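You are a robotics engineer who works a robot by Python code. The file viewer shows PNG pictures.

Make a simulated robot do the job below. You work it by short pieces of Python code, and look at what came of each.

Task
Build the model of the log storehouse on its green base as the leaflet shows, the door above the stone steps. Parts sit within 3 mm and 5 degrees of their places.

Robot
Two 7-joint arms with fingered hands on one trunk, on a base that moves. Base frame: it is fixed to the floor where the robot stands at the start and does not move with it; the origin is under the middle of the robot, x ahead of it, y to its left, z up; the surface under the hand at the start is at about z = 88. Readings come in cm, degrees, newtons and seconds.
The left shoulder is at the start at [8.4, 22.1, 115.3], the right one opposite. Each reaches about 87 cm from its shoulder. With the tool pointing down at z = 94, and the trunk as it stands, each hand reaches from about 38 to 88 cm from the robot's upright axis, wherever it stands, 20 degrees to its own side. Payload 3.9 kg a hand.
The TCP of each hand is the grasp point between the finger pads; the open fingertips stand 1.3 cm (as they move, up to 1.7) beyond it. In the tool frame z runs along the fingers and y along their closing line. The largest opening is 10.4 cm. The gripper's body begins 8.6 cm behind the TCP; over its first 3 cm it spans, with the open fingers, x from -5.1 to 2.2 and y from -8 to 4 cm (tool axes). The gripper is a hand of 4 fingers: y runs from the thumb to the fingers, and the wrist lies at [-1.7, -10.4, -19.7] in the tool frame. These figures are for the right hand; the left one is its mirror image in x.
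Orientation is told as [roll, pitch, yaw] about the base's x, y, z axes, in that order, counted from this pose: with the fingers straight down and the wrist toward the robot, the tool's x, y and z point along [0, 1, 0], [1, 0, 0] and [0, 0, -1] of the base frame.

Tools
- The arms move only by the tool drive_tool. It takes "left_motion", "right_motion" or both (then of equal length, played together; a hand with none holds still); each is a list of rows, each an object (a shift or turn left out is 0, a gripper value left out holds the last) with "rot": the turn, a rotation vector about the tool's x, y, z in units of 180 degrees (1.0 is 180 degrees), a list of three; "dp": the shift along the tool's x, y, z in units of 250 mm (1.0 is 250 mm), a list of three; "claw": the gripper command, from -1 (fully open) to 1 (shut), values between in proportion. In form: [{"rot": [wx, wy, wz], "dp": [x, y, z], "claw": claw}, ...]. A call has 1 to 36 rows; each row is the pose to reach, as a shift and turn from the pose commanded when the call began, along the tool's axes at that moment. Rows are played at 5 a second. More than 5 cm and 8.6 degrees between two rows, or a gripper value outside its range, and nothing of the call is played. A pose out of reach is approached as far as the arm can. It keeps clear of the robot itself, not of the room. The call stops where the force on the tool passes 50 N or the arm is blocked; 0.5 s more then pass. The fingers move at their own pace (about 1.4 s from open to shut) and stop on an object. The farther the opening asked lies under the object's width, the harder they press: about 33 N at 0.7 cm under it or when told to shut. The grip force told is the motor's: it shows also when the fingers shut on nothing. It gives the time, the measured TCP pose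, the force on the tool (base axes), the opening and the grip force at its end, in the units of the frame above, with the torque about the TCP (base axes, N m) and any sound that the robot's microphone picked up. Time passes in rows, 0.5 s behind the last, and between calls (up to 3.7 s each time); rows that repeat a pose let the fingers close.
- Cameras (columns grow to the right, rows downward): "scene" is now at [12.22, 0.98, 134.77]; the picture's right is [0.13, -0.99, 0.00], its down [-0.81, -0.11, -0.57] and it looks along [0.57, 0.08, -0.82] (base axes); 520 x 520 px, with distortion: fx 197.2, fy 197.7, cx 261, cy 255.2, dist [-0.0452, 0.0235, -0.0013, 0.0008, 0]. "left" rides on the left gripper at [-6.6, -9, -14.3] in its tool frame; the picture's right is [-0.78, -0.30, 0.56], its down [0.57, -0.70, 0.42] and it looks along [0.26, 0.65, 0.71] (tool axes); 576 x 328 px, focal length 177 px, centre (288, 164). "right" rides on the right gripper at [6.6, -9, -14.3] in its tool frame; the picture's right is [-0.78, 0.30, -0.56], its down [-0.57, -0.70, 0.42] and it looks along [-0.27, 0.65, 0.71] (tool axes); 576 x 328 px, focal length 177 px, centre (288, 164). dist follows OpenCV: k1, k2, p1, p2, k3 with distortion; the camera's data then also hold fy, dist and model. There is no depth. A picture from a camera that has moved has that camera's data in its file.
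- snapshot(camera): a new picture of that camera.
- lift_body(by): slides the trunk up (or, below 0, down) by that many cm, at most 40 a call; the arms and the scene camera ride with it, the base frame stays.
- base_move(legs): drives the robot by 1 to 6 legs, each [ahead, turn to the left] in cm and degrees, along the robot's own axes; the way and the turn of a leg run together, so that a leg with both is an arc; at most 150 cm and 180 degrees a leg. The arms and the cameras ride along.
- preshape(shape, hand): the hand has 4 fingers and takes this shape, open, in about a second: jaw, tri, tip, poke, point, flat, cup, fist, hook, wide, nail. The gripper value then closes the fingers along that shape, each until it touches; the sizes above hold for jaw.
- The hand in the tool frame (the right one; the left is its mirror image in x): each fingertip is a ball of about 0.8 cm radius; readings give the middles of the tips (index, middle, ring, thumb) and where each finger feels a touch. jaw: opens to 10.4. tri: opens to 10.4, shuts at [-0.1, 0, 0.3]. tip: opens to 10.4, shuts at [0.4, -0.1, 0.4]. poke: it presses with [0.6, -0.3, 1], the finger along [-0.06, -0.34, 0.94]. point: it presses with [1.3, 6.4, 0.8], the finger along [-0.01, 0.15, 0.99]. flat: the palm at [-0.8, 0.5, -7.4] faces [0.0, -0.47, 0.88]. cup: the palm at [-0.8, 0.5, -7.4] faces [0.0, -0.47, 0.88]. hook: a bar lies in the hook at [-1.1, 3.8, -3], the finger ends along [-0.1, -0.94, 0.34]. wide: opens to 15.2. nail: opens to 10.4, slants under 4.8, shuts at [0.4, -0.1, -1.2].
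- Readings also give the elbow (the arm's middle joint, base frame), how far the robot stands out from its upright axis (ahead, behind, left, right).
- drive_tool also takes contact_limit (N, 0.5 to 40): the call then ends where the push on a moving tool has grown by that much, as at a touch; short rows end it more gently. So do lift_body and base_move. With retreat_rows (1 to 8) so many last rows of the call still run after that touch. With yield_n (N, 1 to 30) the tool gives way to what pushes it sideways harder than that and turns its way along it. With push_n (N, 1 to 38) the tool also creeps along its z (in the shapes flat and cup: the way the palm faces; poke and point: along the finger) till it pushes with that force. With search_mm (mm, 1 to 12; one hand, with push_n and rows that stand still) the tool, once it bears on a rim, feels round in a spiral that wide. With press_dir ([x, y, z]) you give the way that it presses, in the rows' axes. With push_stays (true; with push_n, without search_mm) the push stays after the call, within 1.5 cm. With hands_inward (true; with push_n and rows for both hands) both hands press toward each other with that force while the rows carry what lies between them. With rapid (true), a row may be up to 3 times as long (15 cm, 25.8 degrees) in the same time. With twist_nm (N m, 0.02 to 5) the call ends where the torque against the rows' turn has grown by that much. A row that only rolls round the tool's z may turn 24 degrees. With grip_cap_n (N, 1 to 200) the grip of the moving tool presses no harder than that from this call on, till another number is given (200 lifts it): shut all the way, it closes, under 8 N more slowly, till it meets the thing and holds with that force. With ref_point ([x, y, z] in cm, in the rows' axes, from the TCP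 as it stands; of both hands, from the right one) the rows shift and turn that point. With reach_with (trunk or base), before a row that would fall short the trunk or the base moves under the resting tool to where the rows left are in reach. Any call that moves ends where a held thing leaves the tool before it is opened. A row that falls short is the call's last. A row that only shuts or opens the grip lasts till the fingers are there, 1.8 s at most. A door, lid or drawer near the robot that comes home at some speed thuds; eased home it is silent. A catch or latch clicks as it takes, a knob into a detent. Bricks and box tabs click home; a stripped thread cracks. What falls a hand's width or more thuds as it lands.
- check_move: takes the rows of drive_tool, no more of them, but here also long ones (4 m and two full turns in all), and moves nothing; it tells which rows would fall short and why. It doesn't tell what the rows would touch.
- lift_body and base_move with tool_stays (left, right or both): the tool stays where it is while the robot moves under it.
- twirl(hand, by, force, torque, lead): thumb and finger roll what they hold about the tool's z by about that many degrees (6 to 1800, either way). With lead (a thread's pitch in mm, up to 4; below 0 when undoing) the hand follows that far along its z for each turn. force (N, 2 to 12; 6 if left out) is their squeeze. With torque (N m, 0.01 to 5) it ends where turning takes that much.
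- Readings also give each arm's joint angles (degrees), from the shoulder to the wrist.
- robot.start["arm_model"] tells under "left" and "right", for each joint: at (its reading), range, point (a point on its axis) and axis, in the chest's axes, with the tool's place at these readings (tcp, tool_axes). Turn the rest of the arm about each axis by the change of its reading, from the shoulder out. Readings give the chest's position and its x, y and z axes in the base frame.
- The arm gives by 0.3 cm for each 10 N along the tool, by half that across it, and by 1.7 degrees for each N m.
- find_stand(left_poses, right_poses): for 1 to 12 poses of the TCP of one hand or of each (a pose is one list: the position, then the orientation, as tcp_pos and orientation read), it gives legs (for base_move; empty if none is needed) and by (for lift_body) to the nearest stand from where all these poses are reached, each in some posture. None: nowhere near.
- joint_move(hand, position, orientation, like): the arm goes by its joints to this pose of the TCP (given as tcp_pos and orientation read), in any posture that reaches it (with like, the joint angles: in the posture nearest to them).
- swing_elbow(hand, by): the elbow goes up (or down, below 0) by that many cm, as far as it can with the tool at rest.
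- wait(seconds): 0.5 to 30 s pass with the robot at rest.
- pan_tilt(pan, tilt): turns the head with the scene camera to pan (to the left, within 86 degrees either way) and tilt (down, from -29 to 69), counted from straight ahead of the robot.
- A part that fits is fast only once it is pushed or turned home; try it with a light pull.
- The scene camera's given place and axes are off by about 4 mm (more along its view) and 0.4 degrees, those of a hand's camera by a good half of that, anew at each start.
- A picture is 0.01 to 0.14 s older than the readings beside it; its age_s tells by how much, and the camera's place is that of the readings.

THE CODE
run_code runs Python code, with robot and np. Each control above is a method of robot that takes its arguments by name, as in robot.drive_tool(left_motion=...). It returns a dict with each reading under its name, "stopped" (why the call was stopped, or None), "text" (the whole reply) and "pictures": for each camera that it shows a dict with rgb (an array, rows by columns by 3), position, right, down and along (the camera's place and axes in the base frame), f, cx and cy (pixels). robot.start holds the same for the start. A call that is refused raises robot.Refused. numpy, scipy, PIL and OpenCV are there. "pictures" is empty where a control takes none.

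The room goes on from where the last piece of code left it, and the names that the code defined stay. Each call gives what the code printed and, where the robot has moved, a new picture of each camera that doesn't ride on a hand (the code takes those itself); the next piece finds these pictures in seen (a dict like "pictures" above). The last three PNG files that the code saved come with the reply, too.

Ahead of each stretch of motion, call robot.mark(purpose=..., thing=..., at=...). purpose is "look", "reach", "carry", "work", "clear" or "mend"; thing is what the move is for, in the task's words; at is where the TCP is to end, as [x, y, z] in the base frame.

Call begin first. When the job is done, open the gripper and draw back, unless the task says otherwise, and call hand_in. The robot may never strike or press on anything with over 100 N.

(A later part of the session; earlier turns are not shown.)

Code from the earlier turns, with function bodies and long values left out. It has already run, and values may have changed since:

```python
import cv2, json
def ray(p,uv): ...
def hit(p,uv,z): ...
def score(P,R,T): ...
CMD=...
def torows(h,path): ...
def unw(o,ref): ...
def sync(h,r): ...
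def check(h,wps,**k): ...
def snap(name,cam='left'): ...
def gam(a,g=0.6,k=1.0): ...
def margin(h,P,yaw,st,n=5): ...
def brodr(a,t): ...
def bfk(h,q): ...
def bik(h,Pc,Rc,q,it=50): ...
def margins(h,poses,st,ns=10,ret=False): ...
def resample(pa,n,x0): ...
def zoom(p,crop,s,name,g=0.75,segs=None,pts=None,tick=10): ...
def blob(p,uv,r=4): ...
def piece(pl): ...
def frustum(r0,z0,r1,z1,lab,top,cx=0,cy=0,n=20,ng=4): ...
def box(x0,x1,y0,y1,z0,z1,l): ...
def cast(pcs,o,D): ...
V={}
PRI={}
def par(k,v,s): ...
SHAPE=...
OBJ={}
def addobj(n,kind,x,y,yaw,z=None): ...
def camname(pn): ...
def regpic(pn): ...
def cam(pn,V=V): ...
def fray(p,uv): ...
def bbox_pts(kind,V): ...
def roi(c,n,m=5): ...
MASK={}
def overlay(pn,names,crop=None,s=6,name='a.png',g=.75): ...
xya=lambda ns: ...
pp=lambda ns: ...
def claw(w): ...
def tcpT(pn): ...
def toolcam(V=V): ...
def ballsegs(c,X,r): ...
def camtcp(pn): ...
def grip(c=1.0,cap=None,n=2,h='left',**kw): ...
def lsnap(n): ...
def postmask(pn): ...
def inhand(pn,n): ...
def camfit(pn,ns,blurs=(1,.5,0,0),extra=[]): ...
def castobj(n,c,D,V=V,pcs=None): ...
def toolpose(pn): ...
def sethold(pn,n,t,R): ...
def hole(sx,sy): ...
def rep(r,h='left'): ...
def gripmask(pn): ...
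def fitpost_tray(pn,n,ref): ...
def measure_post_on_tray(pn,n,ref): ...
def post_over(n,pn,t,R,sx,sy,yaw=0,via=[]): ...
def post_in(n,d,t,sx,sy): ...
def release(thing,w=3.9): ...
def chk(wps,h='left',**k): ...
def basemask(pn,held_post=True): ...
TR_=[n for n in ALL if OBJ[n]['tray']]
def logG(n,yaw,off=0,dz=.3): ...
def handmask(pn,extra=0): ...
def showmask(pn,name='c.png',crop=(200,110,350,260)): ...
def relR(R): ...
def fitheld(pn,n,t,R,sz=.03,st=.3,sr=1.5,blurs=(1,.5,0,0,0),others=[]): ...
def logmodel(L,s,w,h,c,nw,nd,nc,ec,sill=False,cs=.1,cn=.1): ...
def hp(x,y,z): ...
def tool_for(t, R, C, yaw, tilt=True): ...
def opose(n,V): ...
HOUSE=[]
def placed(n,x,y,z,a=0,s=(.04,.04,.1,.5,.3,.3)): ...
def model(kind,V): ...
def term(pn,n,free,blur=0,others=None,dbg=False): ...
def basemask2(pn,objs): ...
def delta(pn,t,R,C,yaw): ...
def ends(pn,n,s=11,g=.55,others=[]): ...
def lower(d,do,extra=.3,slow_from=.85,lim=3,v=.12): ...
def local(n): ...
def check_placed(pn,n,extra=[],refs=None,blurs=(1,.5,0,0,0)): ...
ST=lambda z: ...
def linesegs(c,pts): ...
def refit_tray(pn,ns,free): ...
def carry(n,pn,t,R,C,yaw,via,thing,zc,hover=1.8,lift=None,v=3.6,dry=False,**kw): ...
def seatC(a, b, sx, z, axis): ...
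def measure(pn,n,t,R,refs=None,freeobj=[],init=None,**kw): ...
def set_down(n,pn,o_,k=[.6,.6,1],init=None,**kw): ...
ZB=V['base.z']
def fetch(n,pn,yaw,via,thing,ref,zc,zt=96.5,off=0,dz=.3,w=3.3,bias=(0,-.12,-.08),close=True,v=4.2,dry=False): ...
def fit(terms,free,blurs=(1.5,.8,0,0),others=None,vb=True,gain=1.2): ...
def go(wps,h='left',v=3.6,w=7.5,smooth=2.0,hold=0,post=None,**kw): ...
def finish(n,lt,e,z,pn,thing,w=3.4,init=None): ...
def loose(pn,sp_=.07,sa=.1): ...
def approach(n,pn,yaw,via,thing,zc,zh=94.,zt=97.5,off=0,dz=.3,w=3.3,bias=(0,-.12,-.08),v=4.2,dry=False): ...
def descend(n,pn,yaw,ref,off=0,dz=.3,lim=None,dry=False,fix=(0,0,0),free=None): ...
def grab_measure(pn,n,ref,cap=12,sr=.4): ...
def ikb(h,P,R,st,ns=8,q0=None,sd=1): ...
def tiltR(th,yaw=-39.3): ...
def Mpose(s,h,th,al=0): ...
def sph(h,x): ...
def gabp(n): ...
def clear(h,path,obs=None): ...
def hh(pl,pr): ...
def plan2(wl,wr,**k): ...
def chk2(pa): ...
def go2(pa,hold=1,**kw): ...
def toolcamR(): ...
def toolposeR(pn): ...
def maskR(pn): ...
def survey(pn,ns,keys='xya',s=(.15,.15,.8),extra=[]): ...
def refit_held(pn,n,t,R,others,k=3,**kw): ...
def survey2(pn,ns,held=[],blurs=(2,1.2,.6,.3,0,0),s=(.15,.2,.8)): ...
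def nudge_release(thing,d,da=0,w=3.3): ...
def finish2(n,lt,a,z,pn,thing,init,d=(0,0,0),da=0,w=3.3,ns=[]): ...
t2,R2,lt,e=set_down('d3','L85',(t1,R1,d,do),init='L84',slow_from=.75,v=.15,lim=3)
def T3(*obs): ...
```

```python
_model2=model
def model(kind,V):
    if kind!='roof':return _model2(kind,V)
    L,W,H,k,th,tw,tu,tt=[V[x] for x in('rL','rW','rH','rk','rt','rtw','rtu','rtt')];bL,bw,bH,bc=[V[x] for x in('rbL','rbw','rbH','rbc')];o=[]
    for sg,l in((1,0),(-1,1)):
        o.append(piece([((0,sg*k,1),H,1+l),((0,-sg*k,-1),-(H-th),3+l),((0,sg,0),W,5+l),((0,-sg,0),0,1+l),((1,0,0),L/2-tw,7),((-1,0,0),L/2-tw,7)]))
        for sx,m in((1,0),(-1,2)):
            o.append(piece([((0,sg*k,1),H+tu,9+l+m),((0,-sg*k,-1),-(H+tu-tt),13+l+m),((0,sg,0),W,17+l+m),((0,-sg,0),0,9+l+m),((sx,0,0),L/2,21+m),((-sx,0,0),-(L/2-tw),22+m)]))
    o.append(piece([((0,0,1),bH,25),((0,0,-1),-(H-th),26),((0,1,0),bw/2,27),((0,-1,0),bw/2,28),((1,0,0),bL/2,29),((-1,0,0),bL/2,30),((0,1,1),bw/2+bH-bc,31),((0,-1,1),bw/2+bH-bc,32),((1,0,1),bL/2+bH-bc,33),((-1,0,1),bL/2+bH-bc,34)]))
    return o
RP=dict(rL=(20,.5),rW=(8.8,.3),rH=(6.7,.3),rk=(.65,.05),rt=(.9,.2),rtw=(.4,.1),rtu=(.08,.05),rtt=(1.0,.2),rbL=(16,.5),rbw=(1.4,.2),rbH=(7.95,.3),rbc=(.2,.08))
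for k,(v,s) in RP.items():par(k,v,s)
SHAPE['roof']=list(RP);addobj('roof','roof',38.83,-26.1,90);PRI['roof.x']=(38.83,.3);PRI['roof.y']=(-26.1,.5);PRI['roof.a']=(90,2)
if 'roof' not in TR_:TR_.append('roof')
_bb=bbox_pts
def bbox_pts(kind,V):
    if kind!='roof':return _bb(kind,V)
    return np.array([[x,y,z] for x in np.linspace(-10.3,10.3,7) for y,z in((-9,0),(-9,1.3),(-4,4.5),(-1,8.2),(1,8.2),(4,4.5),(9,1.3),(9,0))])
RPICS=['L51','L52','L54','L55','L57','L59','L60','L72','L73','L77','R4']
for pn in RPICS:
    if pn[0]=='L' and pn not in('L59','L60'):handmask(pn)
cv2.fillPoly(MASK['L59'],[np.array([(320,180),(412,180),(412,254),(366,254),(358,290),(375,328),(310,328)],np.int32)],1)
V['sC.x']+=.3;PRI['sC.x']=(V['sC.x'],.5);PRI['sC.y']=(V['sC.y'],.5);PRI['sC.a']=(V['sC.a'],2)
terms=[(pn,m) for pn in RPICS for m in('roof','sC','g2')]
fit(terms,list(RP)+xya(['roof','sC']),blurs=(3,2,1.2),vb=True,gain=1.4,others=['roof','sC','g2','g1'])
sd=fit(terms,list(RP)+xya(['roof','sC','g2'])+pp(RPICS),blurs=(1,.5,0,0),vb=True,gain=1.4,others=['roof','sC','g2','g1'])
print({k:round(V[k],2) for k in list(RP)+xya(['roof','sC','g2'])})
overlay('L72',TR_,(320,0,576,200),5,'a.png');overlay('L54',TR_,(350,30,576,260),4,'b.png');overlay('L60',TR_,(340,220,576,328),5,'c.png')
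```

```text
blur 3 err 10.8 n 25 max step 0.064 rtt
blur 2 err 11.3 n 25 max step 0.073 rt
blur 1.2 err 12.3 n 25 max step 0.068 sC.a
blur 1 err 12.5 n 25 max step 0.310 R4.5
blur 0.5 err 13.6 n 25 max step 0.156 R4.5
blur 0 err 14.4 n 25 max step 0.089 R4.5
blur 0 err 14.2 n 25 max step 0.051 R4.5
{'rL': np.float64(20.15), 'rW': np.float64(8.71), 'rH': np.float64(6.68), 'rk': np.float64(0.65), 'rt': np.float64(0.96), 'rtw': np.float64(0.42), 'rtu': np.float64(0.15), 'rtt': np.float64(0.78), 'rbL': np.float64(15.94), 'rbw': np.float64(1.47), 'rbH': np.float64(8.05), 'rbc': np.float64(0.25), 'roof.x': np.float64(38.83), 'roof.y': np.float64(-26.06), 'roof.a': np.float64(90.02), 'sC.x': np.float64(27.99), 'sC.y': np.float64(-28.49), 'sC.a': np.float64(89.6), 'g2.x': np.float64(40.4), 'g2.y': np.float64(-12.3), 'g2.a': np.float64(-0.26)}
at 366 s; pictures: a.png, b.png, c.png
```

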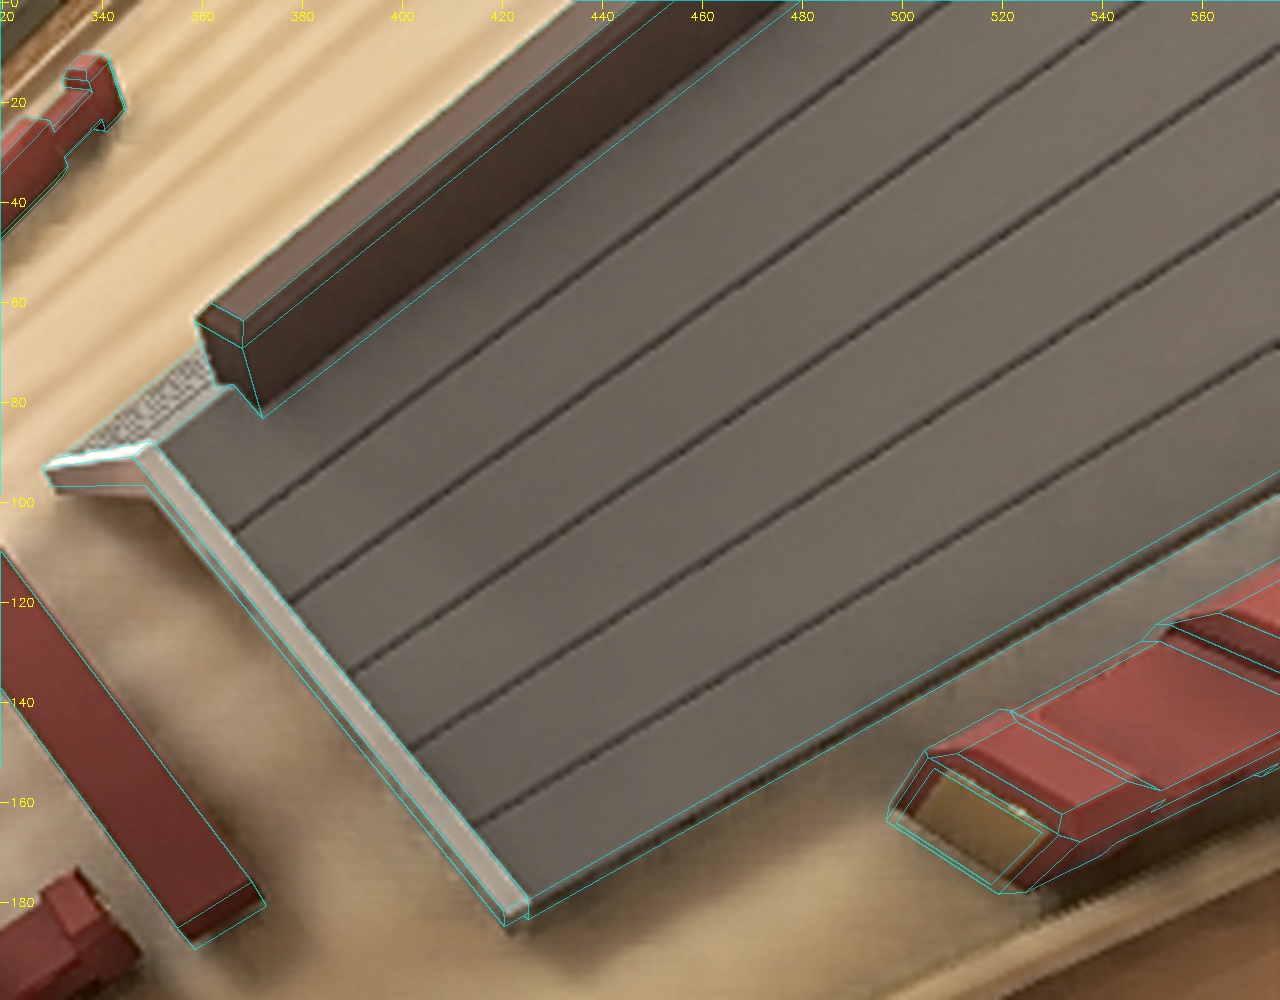

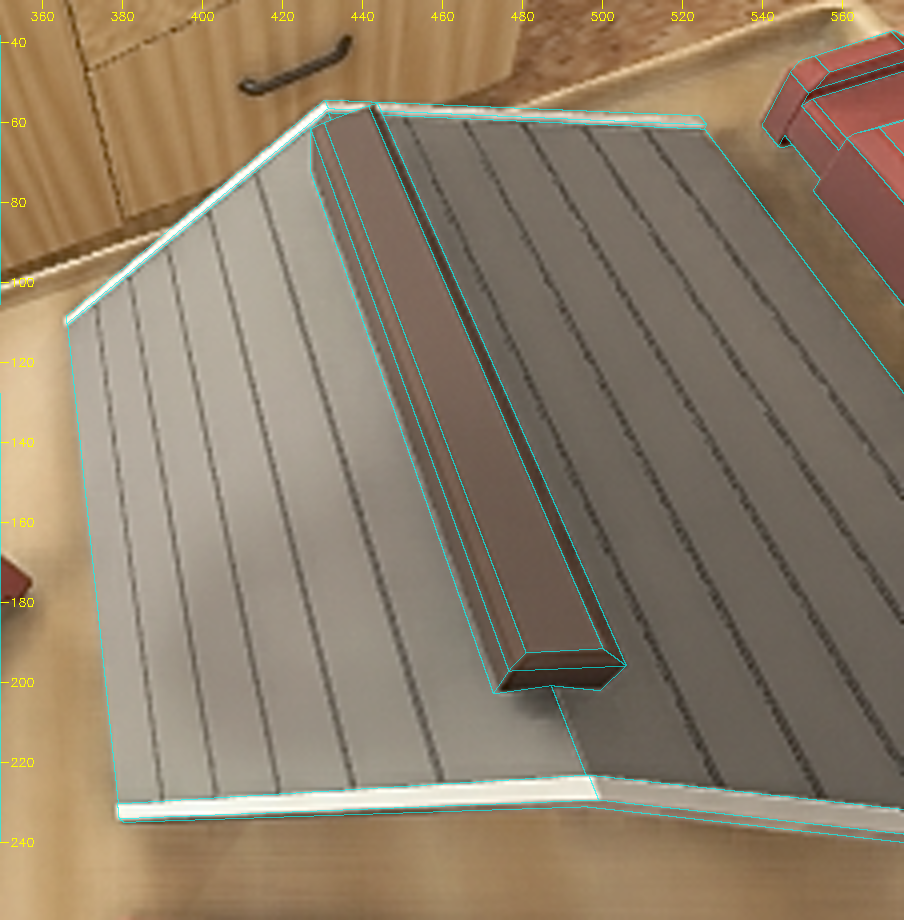

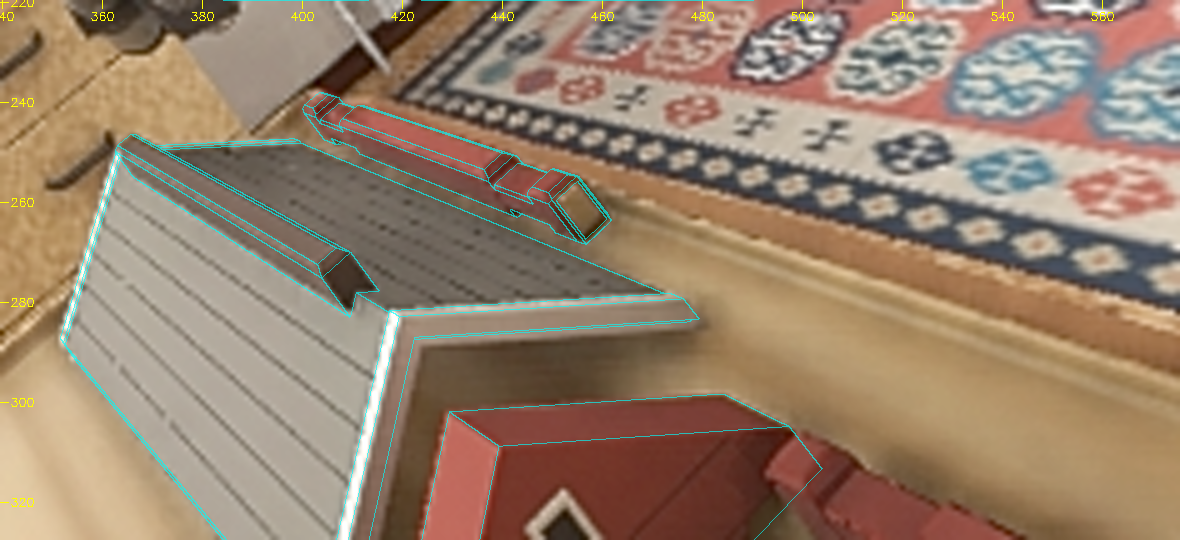

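```python
zoom(cam('L73'),(330,130,576,300),5,'a.png');zoom(cam('L60'),(430,235,576,310),9,'b.png')
for via in ([dict(P=[45,22,104],o=[0,0,-18]),dict(P=[40,-8,103],o=[0,0,-15]),dict(P=[30,-25,100],o=[0,0,-3])],[dict(P=[47,20,104],o=[0,0,-25]),dict(P=[42,-12,103],o=[0,0,-20]),dict(P=[31,-27,100],o=[0,0,-5])]):
    approach('sC','L87',0,via,'',105,zh=93.2,zt=96.5,dz=.5,w=2.7,dry=True)
```

```text
OK [ 27.94 -28.73  90.59] -1.5952621496875679
OK [ 27.94 -28.73  90.59] -1.5952621496875679
at 368 s; pictures: scene, a.png, b.png
```

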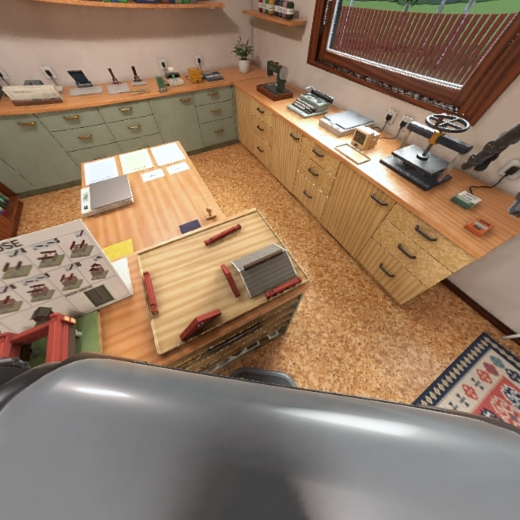

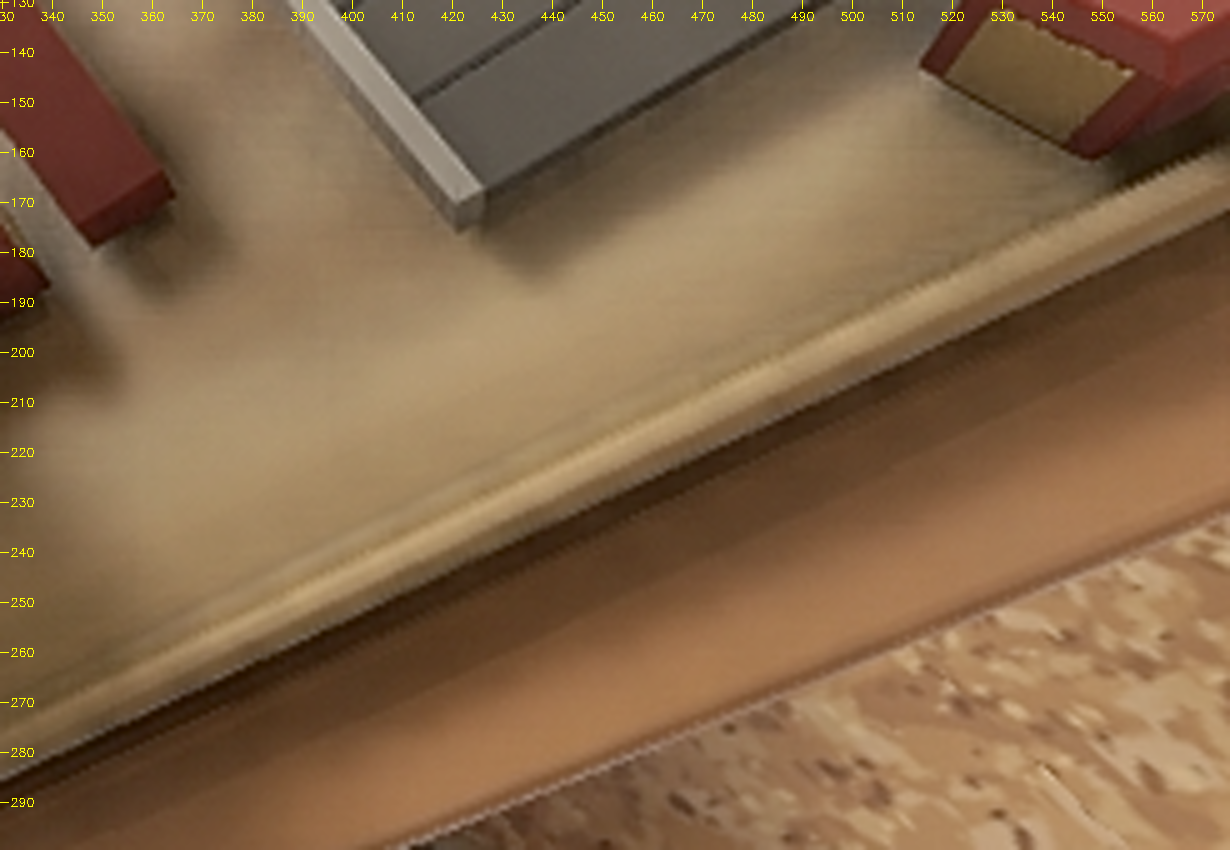

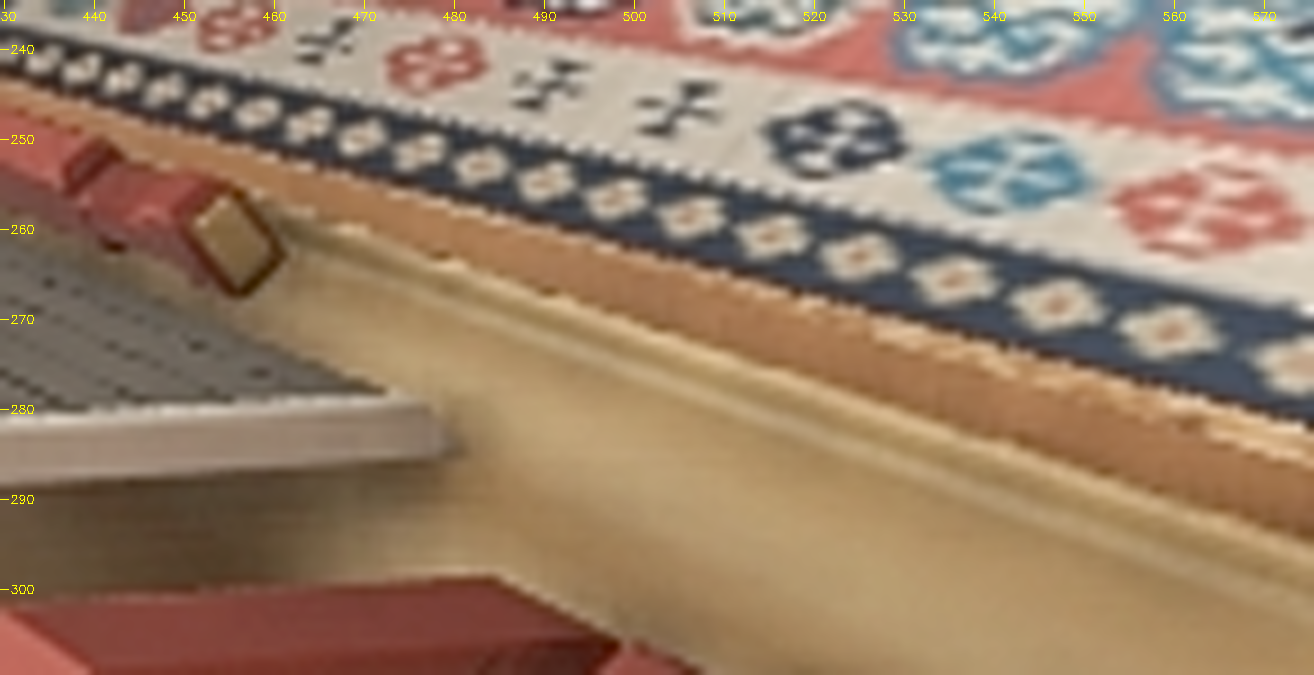

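```python
for pn,uv in(('L73',[(560,163),(480,203)]),('L73',[(560,177),(480,215)]),('L60',[(500,270.5),(560,291)])):
    c=cam(pn);print(pn,c['position'].round(1),[hit(c,np.array(uv,float),z)[:,:2].round(2).tolist() for z in(89.2,89.7)])
```

```text
L73 [ 24.9 -12.2 104.5] [[[26.78, -21.23], [26.76, -17.04]], [[26.72, -20.93], [26.7, -16.88]]]
L73 [ 24.9 -12.2 104.5] [[[26.22, -20.6], [26.23, -16.53]], [[26.18, -20.33], [26.19, -16.39]]]
L60 [ 50.7  16.1 121. ] [[[26.24, -15.01], [26.37, -8.41]], [[26.62, -14.53], [26.75, -8.02]]]
at 368 s; pictures: none, as the robot has not moved
```

```python
via=[dict(P=[45,22,104],o=[0,0,-18]),dict(P=[40,-8,103],o=[0,0,-15]),dict(P=[30,-25,100],o=[0,0,-3])]
res=approach('sC','L87',0,via,'plain short log',105,zh=93.,zt=96.5,dz=.42,w=2.2)
if res:
    descend('sC','L87',0,['roof'],dz=.42,dry=True);overlay('L87',TR_,(190,100,450,300),5,'a.png')
```

```text
OK [ 27.94 -28.73  90.51] -1.5952621496875679
t 376.0 | P [27.99, -28.63, 93.12] [-0.3, 0.0, -1.4] | cmd [ 27.94 -28.73  93.  ] [ 0.   0.  -1.6] | F [0.9, 0.9, -0.6] T [-0.03, 0.01, 0.0] w 2.01 gf 0.1 q [13, -1, -57, 87, -27, -96, 92] chest 137.59
elbow [16.64, 7.8, 109.93] tips [[-0.82, 1.82, 0.41], [1.08, 1.77, 0.33], [2.93, -0.69, -5.46], [0.0, -1.52, 0.19]]
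  camtcp [ 28.   -28.8   93.04] [-0.31 -0.   -1.36] minus cmd [ 0.06 -0.07  0.04]
sC [ 27.92 -28.51  89.82] 89.16
shift [-0.18  0.11 -2.45] turn -0.49
at 376 s; pictures: scene, b.png, a.png
```

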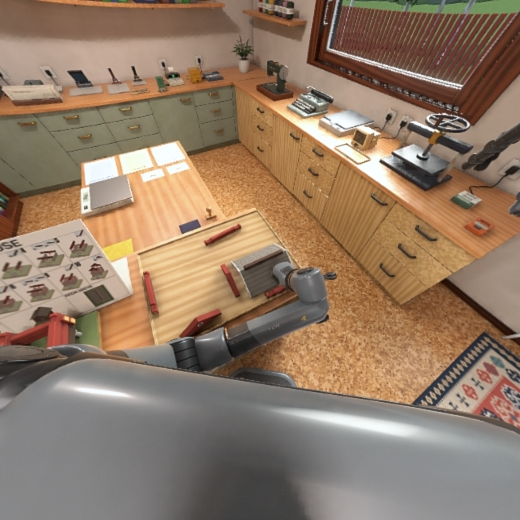

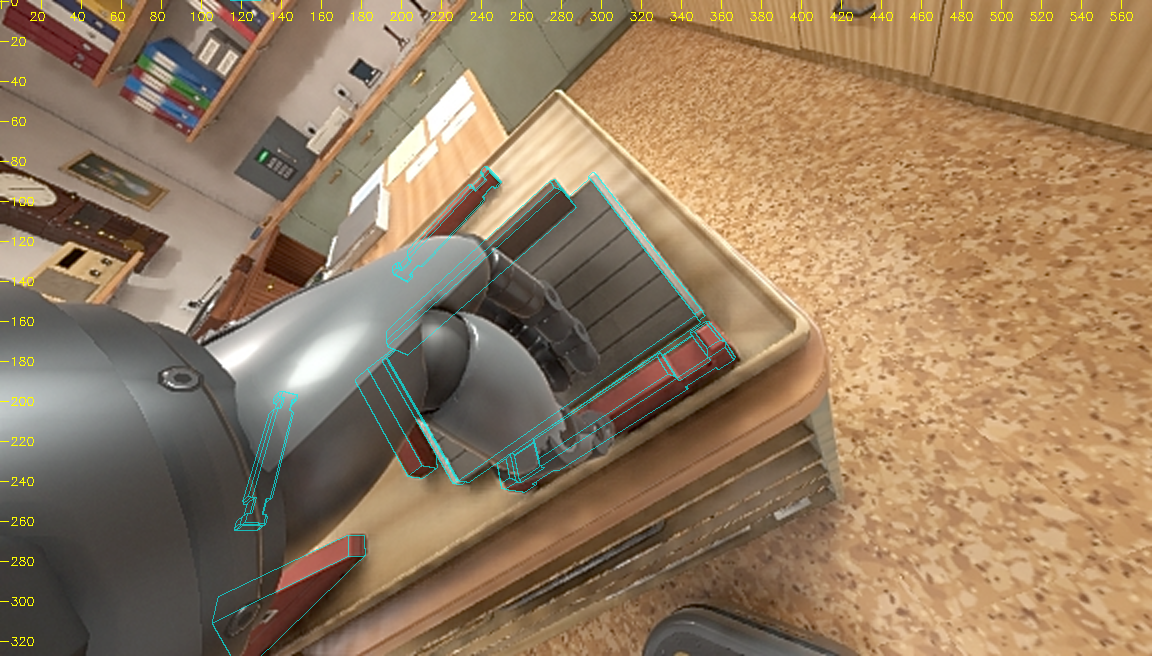

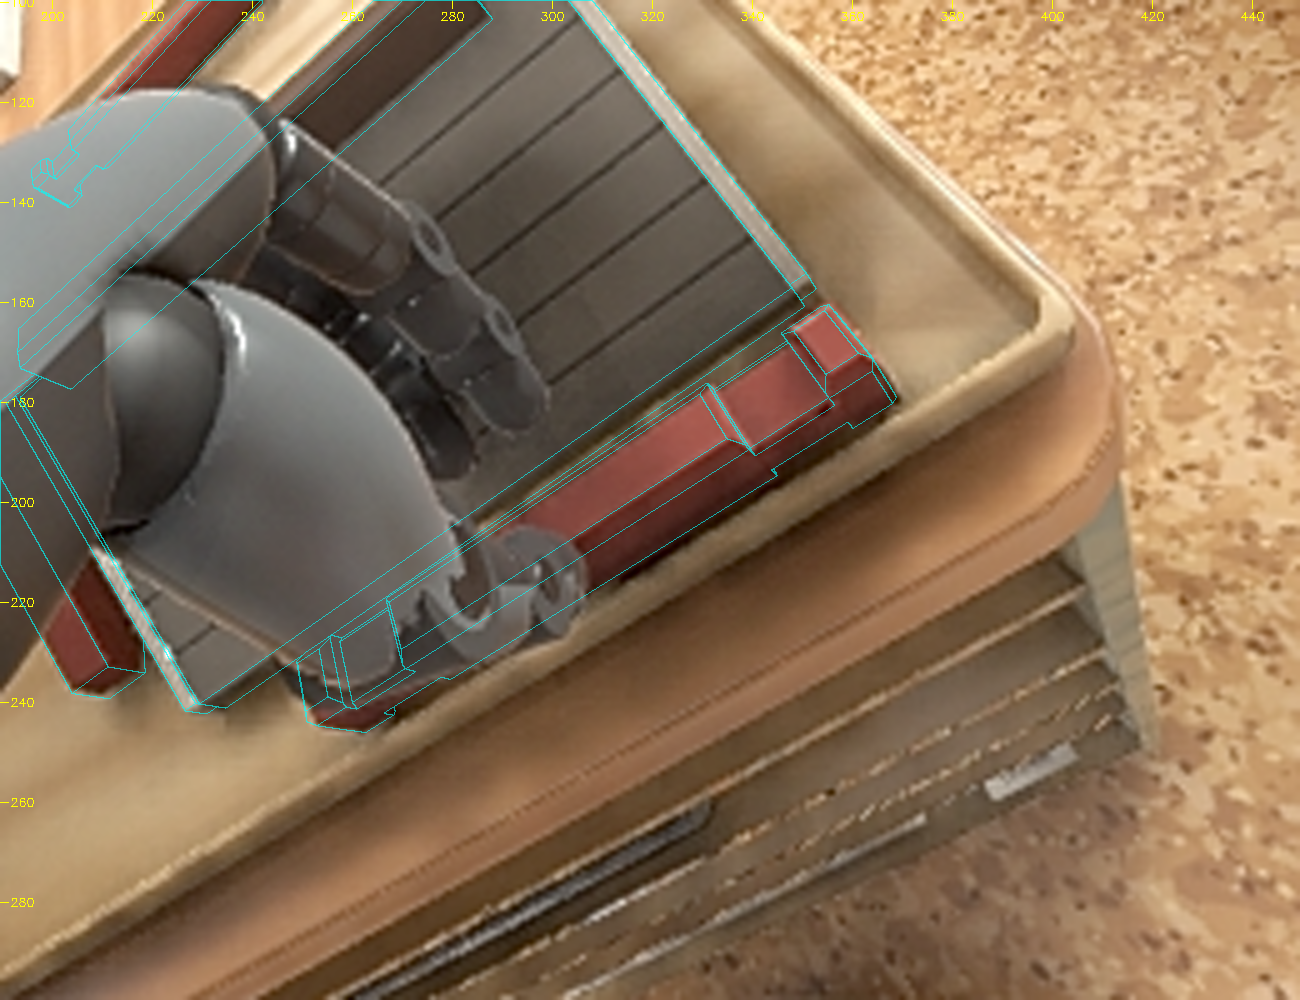

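```python
t,R,Pt,Rt=inhand('L87','sC');G,a=logG('sC',0,0,.38);P=CMD['left']['P']+G-Pt+[-.08,0,0];o=CMD['left']['o']+[0,0,-.3];print(G,P)
r=go([dict(P=P+[0,0,1.7],o=o,c=claw(2.6),v=.6),dict(P=P,v=.45)],smooth=1,contact_limit=4);print(r['left_fingertips'],r.get('left_touch'))
if CMD['left']['P'][2]-P[2]<.15:
    r=go([dict(c=1,n=2)],smooth=0,grip_cap_n=12);print(r['left_fingertips'])
    t,R=grab_measure('L88','sC',['roof','g2','g1']);t,R=refit_held('L88','sC',t,R,TR_,sr=.3);overlay('L88',TR_+['sC'],(190,100,450,300),5,'b.png')
```

```text
[ 27.87 -28.63  90.55] [ 27.68 -28.63  90.51]
t 380.2 | P [27.6, -28.74, 90.8] [-0.2, 0.0, -1.8] | cmd [ 27.68 -28.63  90.51] [ 0.   0.  -1.9] | F [0.8, -1.1, 0.3] T [0.03, -0.03, -0.05] w 2.57 gf 0.0 q [12, -1, -58, 84, -27, -93, 94] chest 137.59
[[-0.9, 2.14, 0.37], [1.12, 2.06, 0.38], [2.99, -0.67, -5.3], [-0.06, -2.19, 0.32]] None
t 381.9 | P [27.62, -28.72, 90.79] [-0.2, 0.0, -1.8] | cmd [ 27.68 -28.63  90.51] [ 0.   0.  -1.9] | F [-0.2, 0.01, 0.16] T [-0.01, 0.01, 0.01] w 1.36 gf 11.9 q [12, -1, -58, 84, -27, -93, 94] chest 137.59
    left_touch [[-0.84, 0.8, 0.41], [1.12, 0.79, 0.42], None, [-0.01, -0.97, 0.14]]
[[-0.76, 1.4, 0.31], [1.15, 1.41, 0.47], [3.07, -0.72, -6.17], [0.07, -1.63, 0.31]]
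  camtcp [ 27.72 -28.63  90.76] [-0.26  0.04 -1.83] minus cmd [ 0.03 -0.    0.25]
L88 in hand [ 0.12 -0.13  0.89] yaw/tilt/roll [-0.9  -0.13 -0.09] tool [ 27.71 -28.64  90.72] [-0.15  0.11 -1.89]
L88 in hand [ 0.12 -0.12  0.89] yaw/tilt/roll [-0.62 -0.11 -0.09] tool [ 27.71 -28.64  90.72] [-0.15  0.11 -1.89]
L88 in hand [ 0.12 -0.14  0.89] yaw/tilt/roll [-0.82 -0.08 -0.07] tool [ 27.71 -28.64  90.72] [-0.15  0.11 -1.89]
L88 in hand [ 0.12 -0.14  0.89] yaw/tilt/roll [-0.86 -0.07 -0.04] tool [ 27.71 -28.64  90.72] [-0.15  0.11 -1.89]
at 382 s; pictures: scene, a.png, b.png
```

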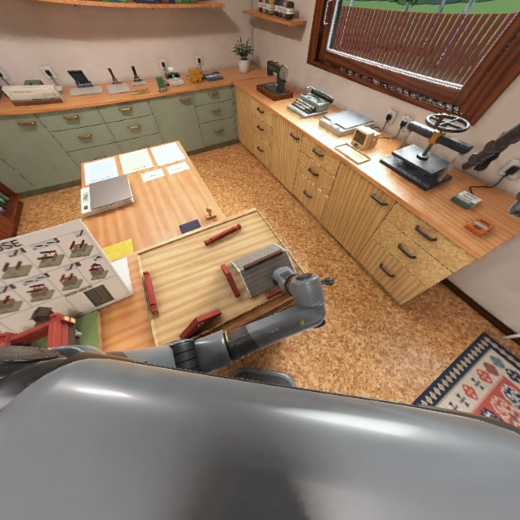

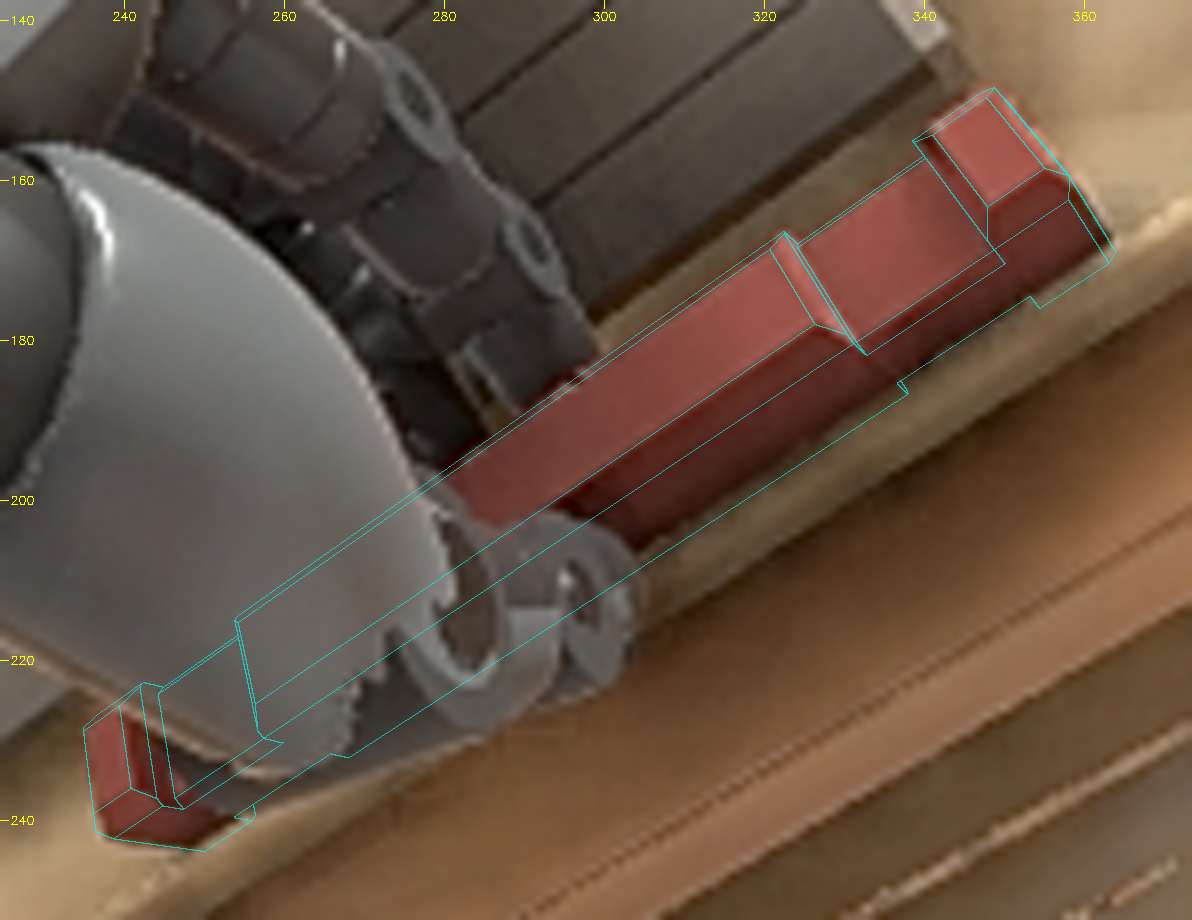

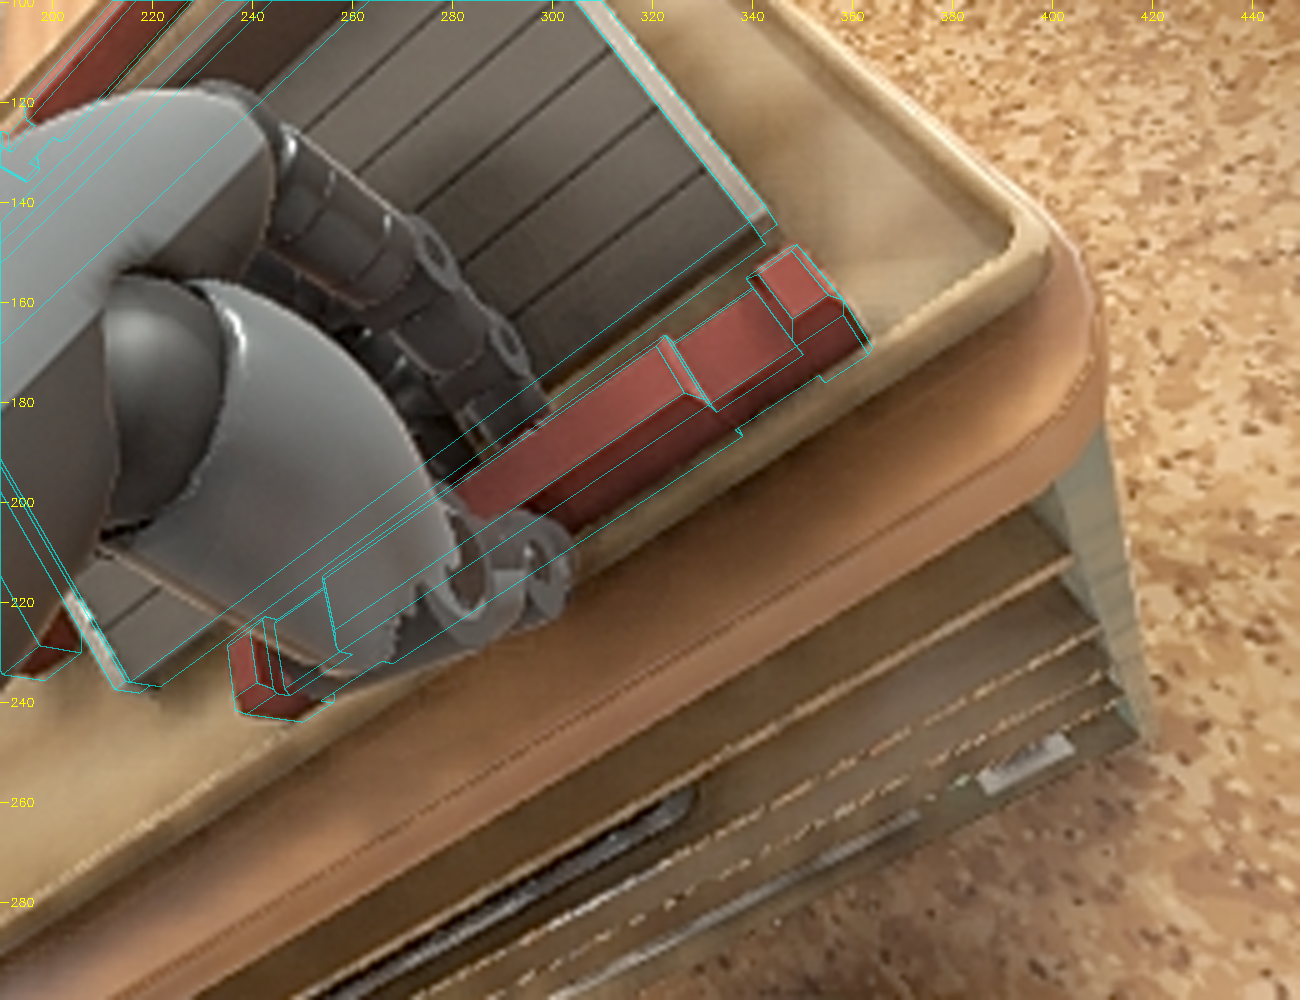

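```python
P=CMD['left']['P']+[0,0,-.33]
r=go([dict(c=claw(2.2),n=2),dict(P=P,n=2),dict(n=1),dict(c=1,n=1),dict(n=1)],smooth=0,grip_cap_n=12);print(r['left_fingertips'])
TR_.append('sC');OBJ['sC'].update(off=False)
t,R=grab_measure('L89','sC',['roof','g2','g1']);t,R=refit_held('L89','sC',t,R,TR_,sr=.3);overlay('L89',TR_+['sC'],(190,100,450,300),5,'b.png')
Cm=seatC('lF','lC',1,ZB+9.83,0);C=hp(7,0,ZB+9.83);print(Cm,C)
via=[dict(P=[33,-22,102],o=[0,0,-8]),dict(P=[45,0,104],o=[0,0,-10]),dict(P=[47,25,104.5],o=[0,0,-3])]
carry('sC','L90',t,R,C,0,via,'',104.5,hover=1.45,lift=97,v=4.2,dry=True)
```

```text
t 387.2 | P [27.54, -28.56, 90.48] [-0.2, 0.0, -1.8] | cmd [ 27.68 -28.63  90.18] [ 0.   0.  -1.9] | F [-0.41, -0.13, 1.41] T [0.01, 0.07, 0.04] w 1.48 gf 12.2 q [12, -1, -58, 83, -27, -93, 95] chest 137.59
    left_touch [[-0.77, 0.81, 0.42], [1.13, 0.83, 0.37], None, [-0.01, -0.98, 0.33]]
[[-0.76, 1.4, 0.31], [1.15, 1.41, 0.47], [3.04, -0.67, -5.7], [0.01, -1.62, 0.15]]
  camtcp [ 27.73 -28.66  90.45] [-0.27 -0.06 -1.83] minus cmd [ 0.05 -0.03  0.27]
L89 in hand [ 0.07 -0.08  0.55] yaw/tilt/roll [-0.96 -0.02  0.19] tool [ 27.74 -28.6   90.38] [-0.1   0.02 -1.92]
L89 in hand [ 0.07 -0.07  0.56] yaw/tilt/roll [-0.8  -0.    0.25] tool [ 27.74 -28.6   90.38] [-0.1   0.02 -1.92]
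L89 in hand [ 0.07 -0.08  0.56] yaw/tilt/roll [-0.91  0.01  0.31] tool [ 27.74 -28.6   90.38] [-0.1   0.02 -1.92]
notches [47.15 50.23] [47.14 39.27] span 10.97 z 99.18
[ 47.14  44.75 100.38] [ 47.15  44.8  100.38]
OK
at 390 s; pictures: scene, a.png, b.png
```

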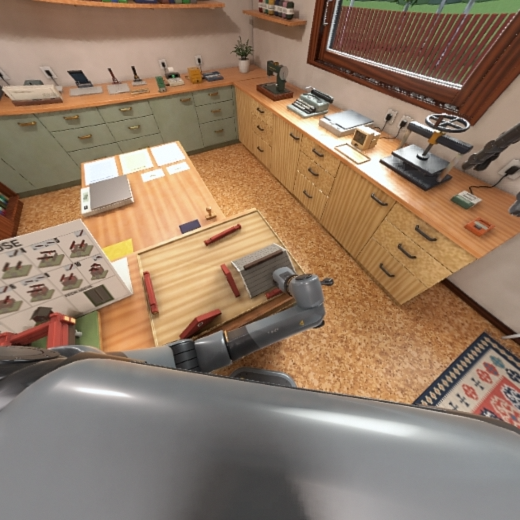

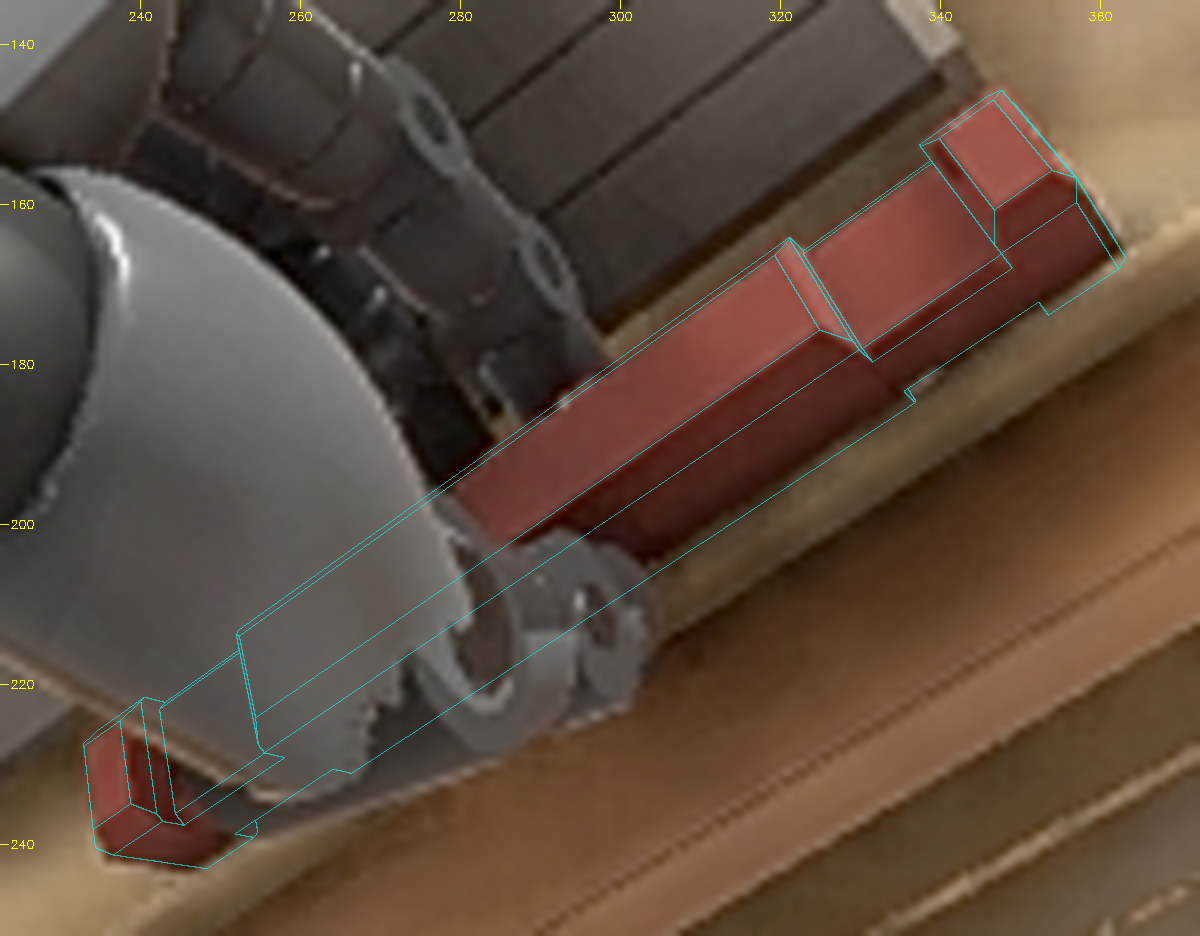

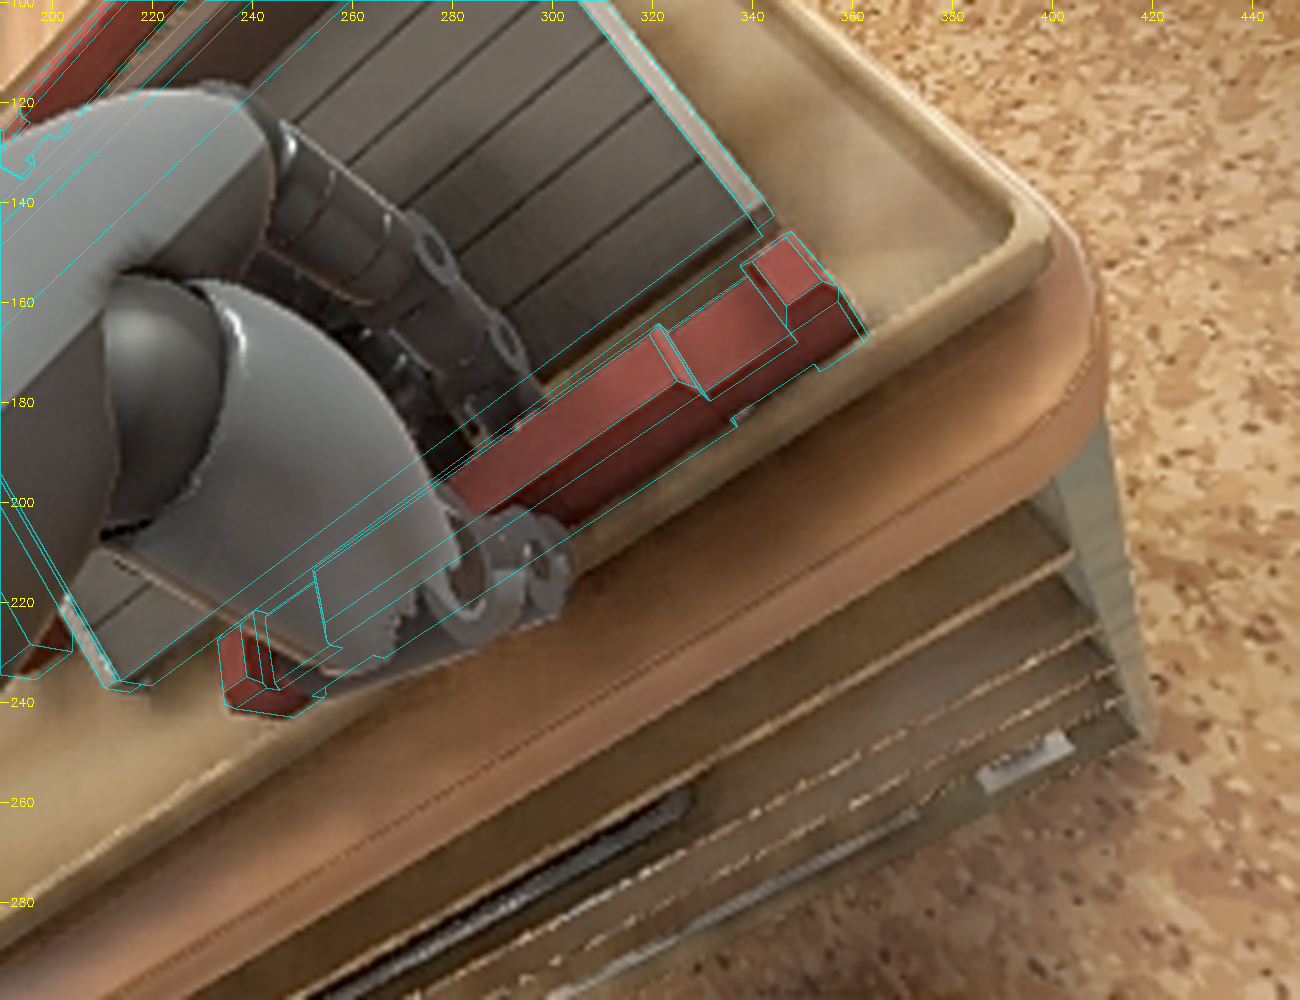

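```python
def hover_survey(pn,n,o_,C,yaw,ns,**kw):
    survey2(pn,ns,[n],blurs=(1,.6,.3,0,0),s=(.1,.1,.4))
    t1,R1=fitheld(pn,n,o_[0],o_[1],others=HOUSE,**dict(dict(sz=.01,st=.2,sr=.3),**kw));d,do=delta(pn,t1,R1,C,yaw)
    overlay(pn,['base']+HOUSE+[n],(190,80,470,320),4,'a.png');return t1,R1,d,do
o_=carry('sC','L90',t,R,C,0,via,'plain short log',104.5,hover=1.45,lift=97,v=4.2)
if o_:o_=hover_survey('L90','sC',o_,C,0,['lF','lC','sB','d3']);print(seatC('lF','lC',1,ZB+9.83,0))
```

```text
OK
t 397.1 | P [46.83, 44.97, 102.33] [-0.3, -0.1, -0.7] | cmd [ 47.23  44.73 102.39] [ 0.  0. -1.] | F [-0.5, 0.1, -1.1] T [0.01, 0.03, -0.01] w 1.5 gf 12.2 q [-50, 29, 47, 114, 56, -55, 0] chest 137.62
    left_touch [[-0.82, 0.87, 0.42], [1.09, 0.76, 0.24], None, [-0.02, -0.94, 0.26]]
elbow [1.88, 38.59, 122.13] tips [[-0.76, 1.4, 0.31], [1.18, 1.37, 0.25], [3.03, -0.42, -6.59], [0.01, -1.62, 0.15]]
  camtcp [ 46.76  44.92 102.49] [-0.18 -0.1  -0.72] minus cmd [-0.47  0.19  0.1 ]
camcorr [ 0.01 -0.03  0.1   0.03  0.09 -0.01]
L90 in hand [ 0.08 -0.14  0.55] yaw/tilt/roll [-0.47 -0.41  0.5 ] tool [ 46.84  44.9  102.41] [-0.25 -0.08 -0.77]
delta [ 0.45 -0.18 -1.48] dori [-0.16  0.08  0.19]
lF on base [0.02 5.5  8.63] rpy [0.  0.  0.2]
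lC on base [ 0.   -5.53  8.63] rpy [0. 0. 0.]
sB on base [7.11 0.06 7.43] rpy [ 0.    0.   89.88]
d3 on base [-7.06 -0.03  9.83] rpy [ 0.    0.   90.09]
L90 in hand [ 0.09 -0.14  0.54] yaw/tilt/roll [-0.63 -0.83  0.62] tool [ 46.87  44.9  102.46] [-0.22 -0.13 -0.74]
delta [ 0.42 -0.19 -1.54] dori [-0.61  0.13  0.01]
notches [47.18 50.32] [47.14 39.26] span 11.05 z 99.18
[ 47.16  44.79 100.38]
at 398 s; pictures: scene, a.png
```

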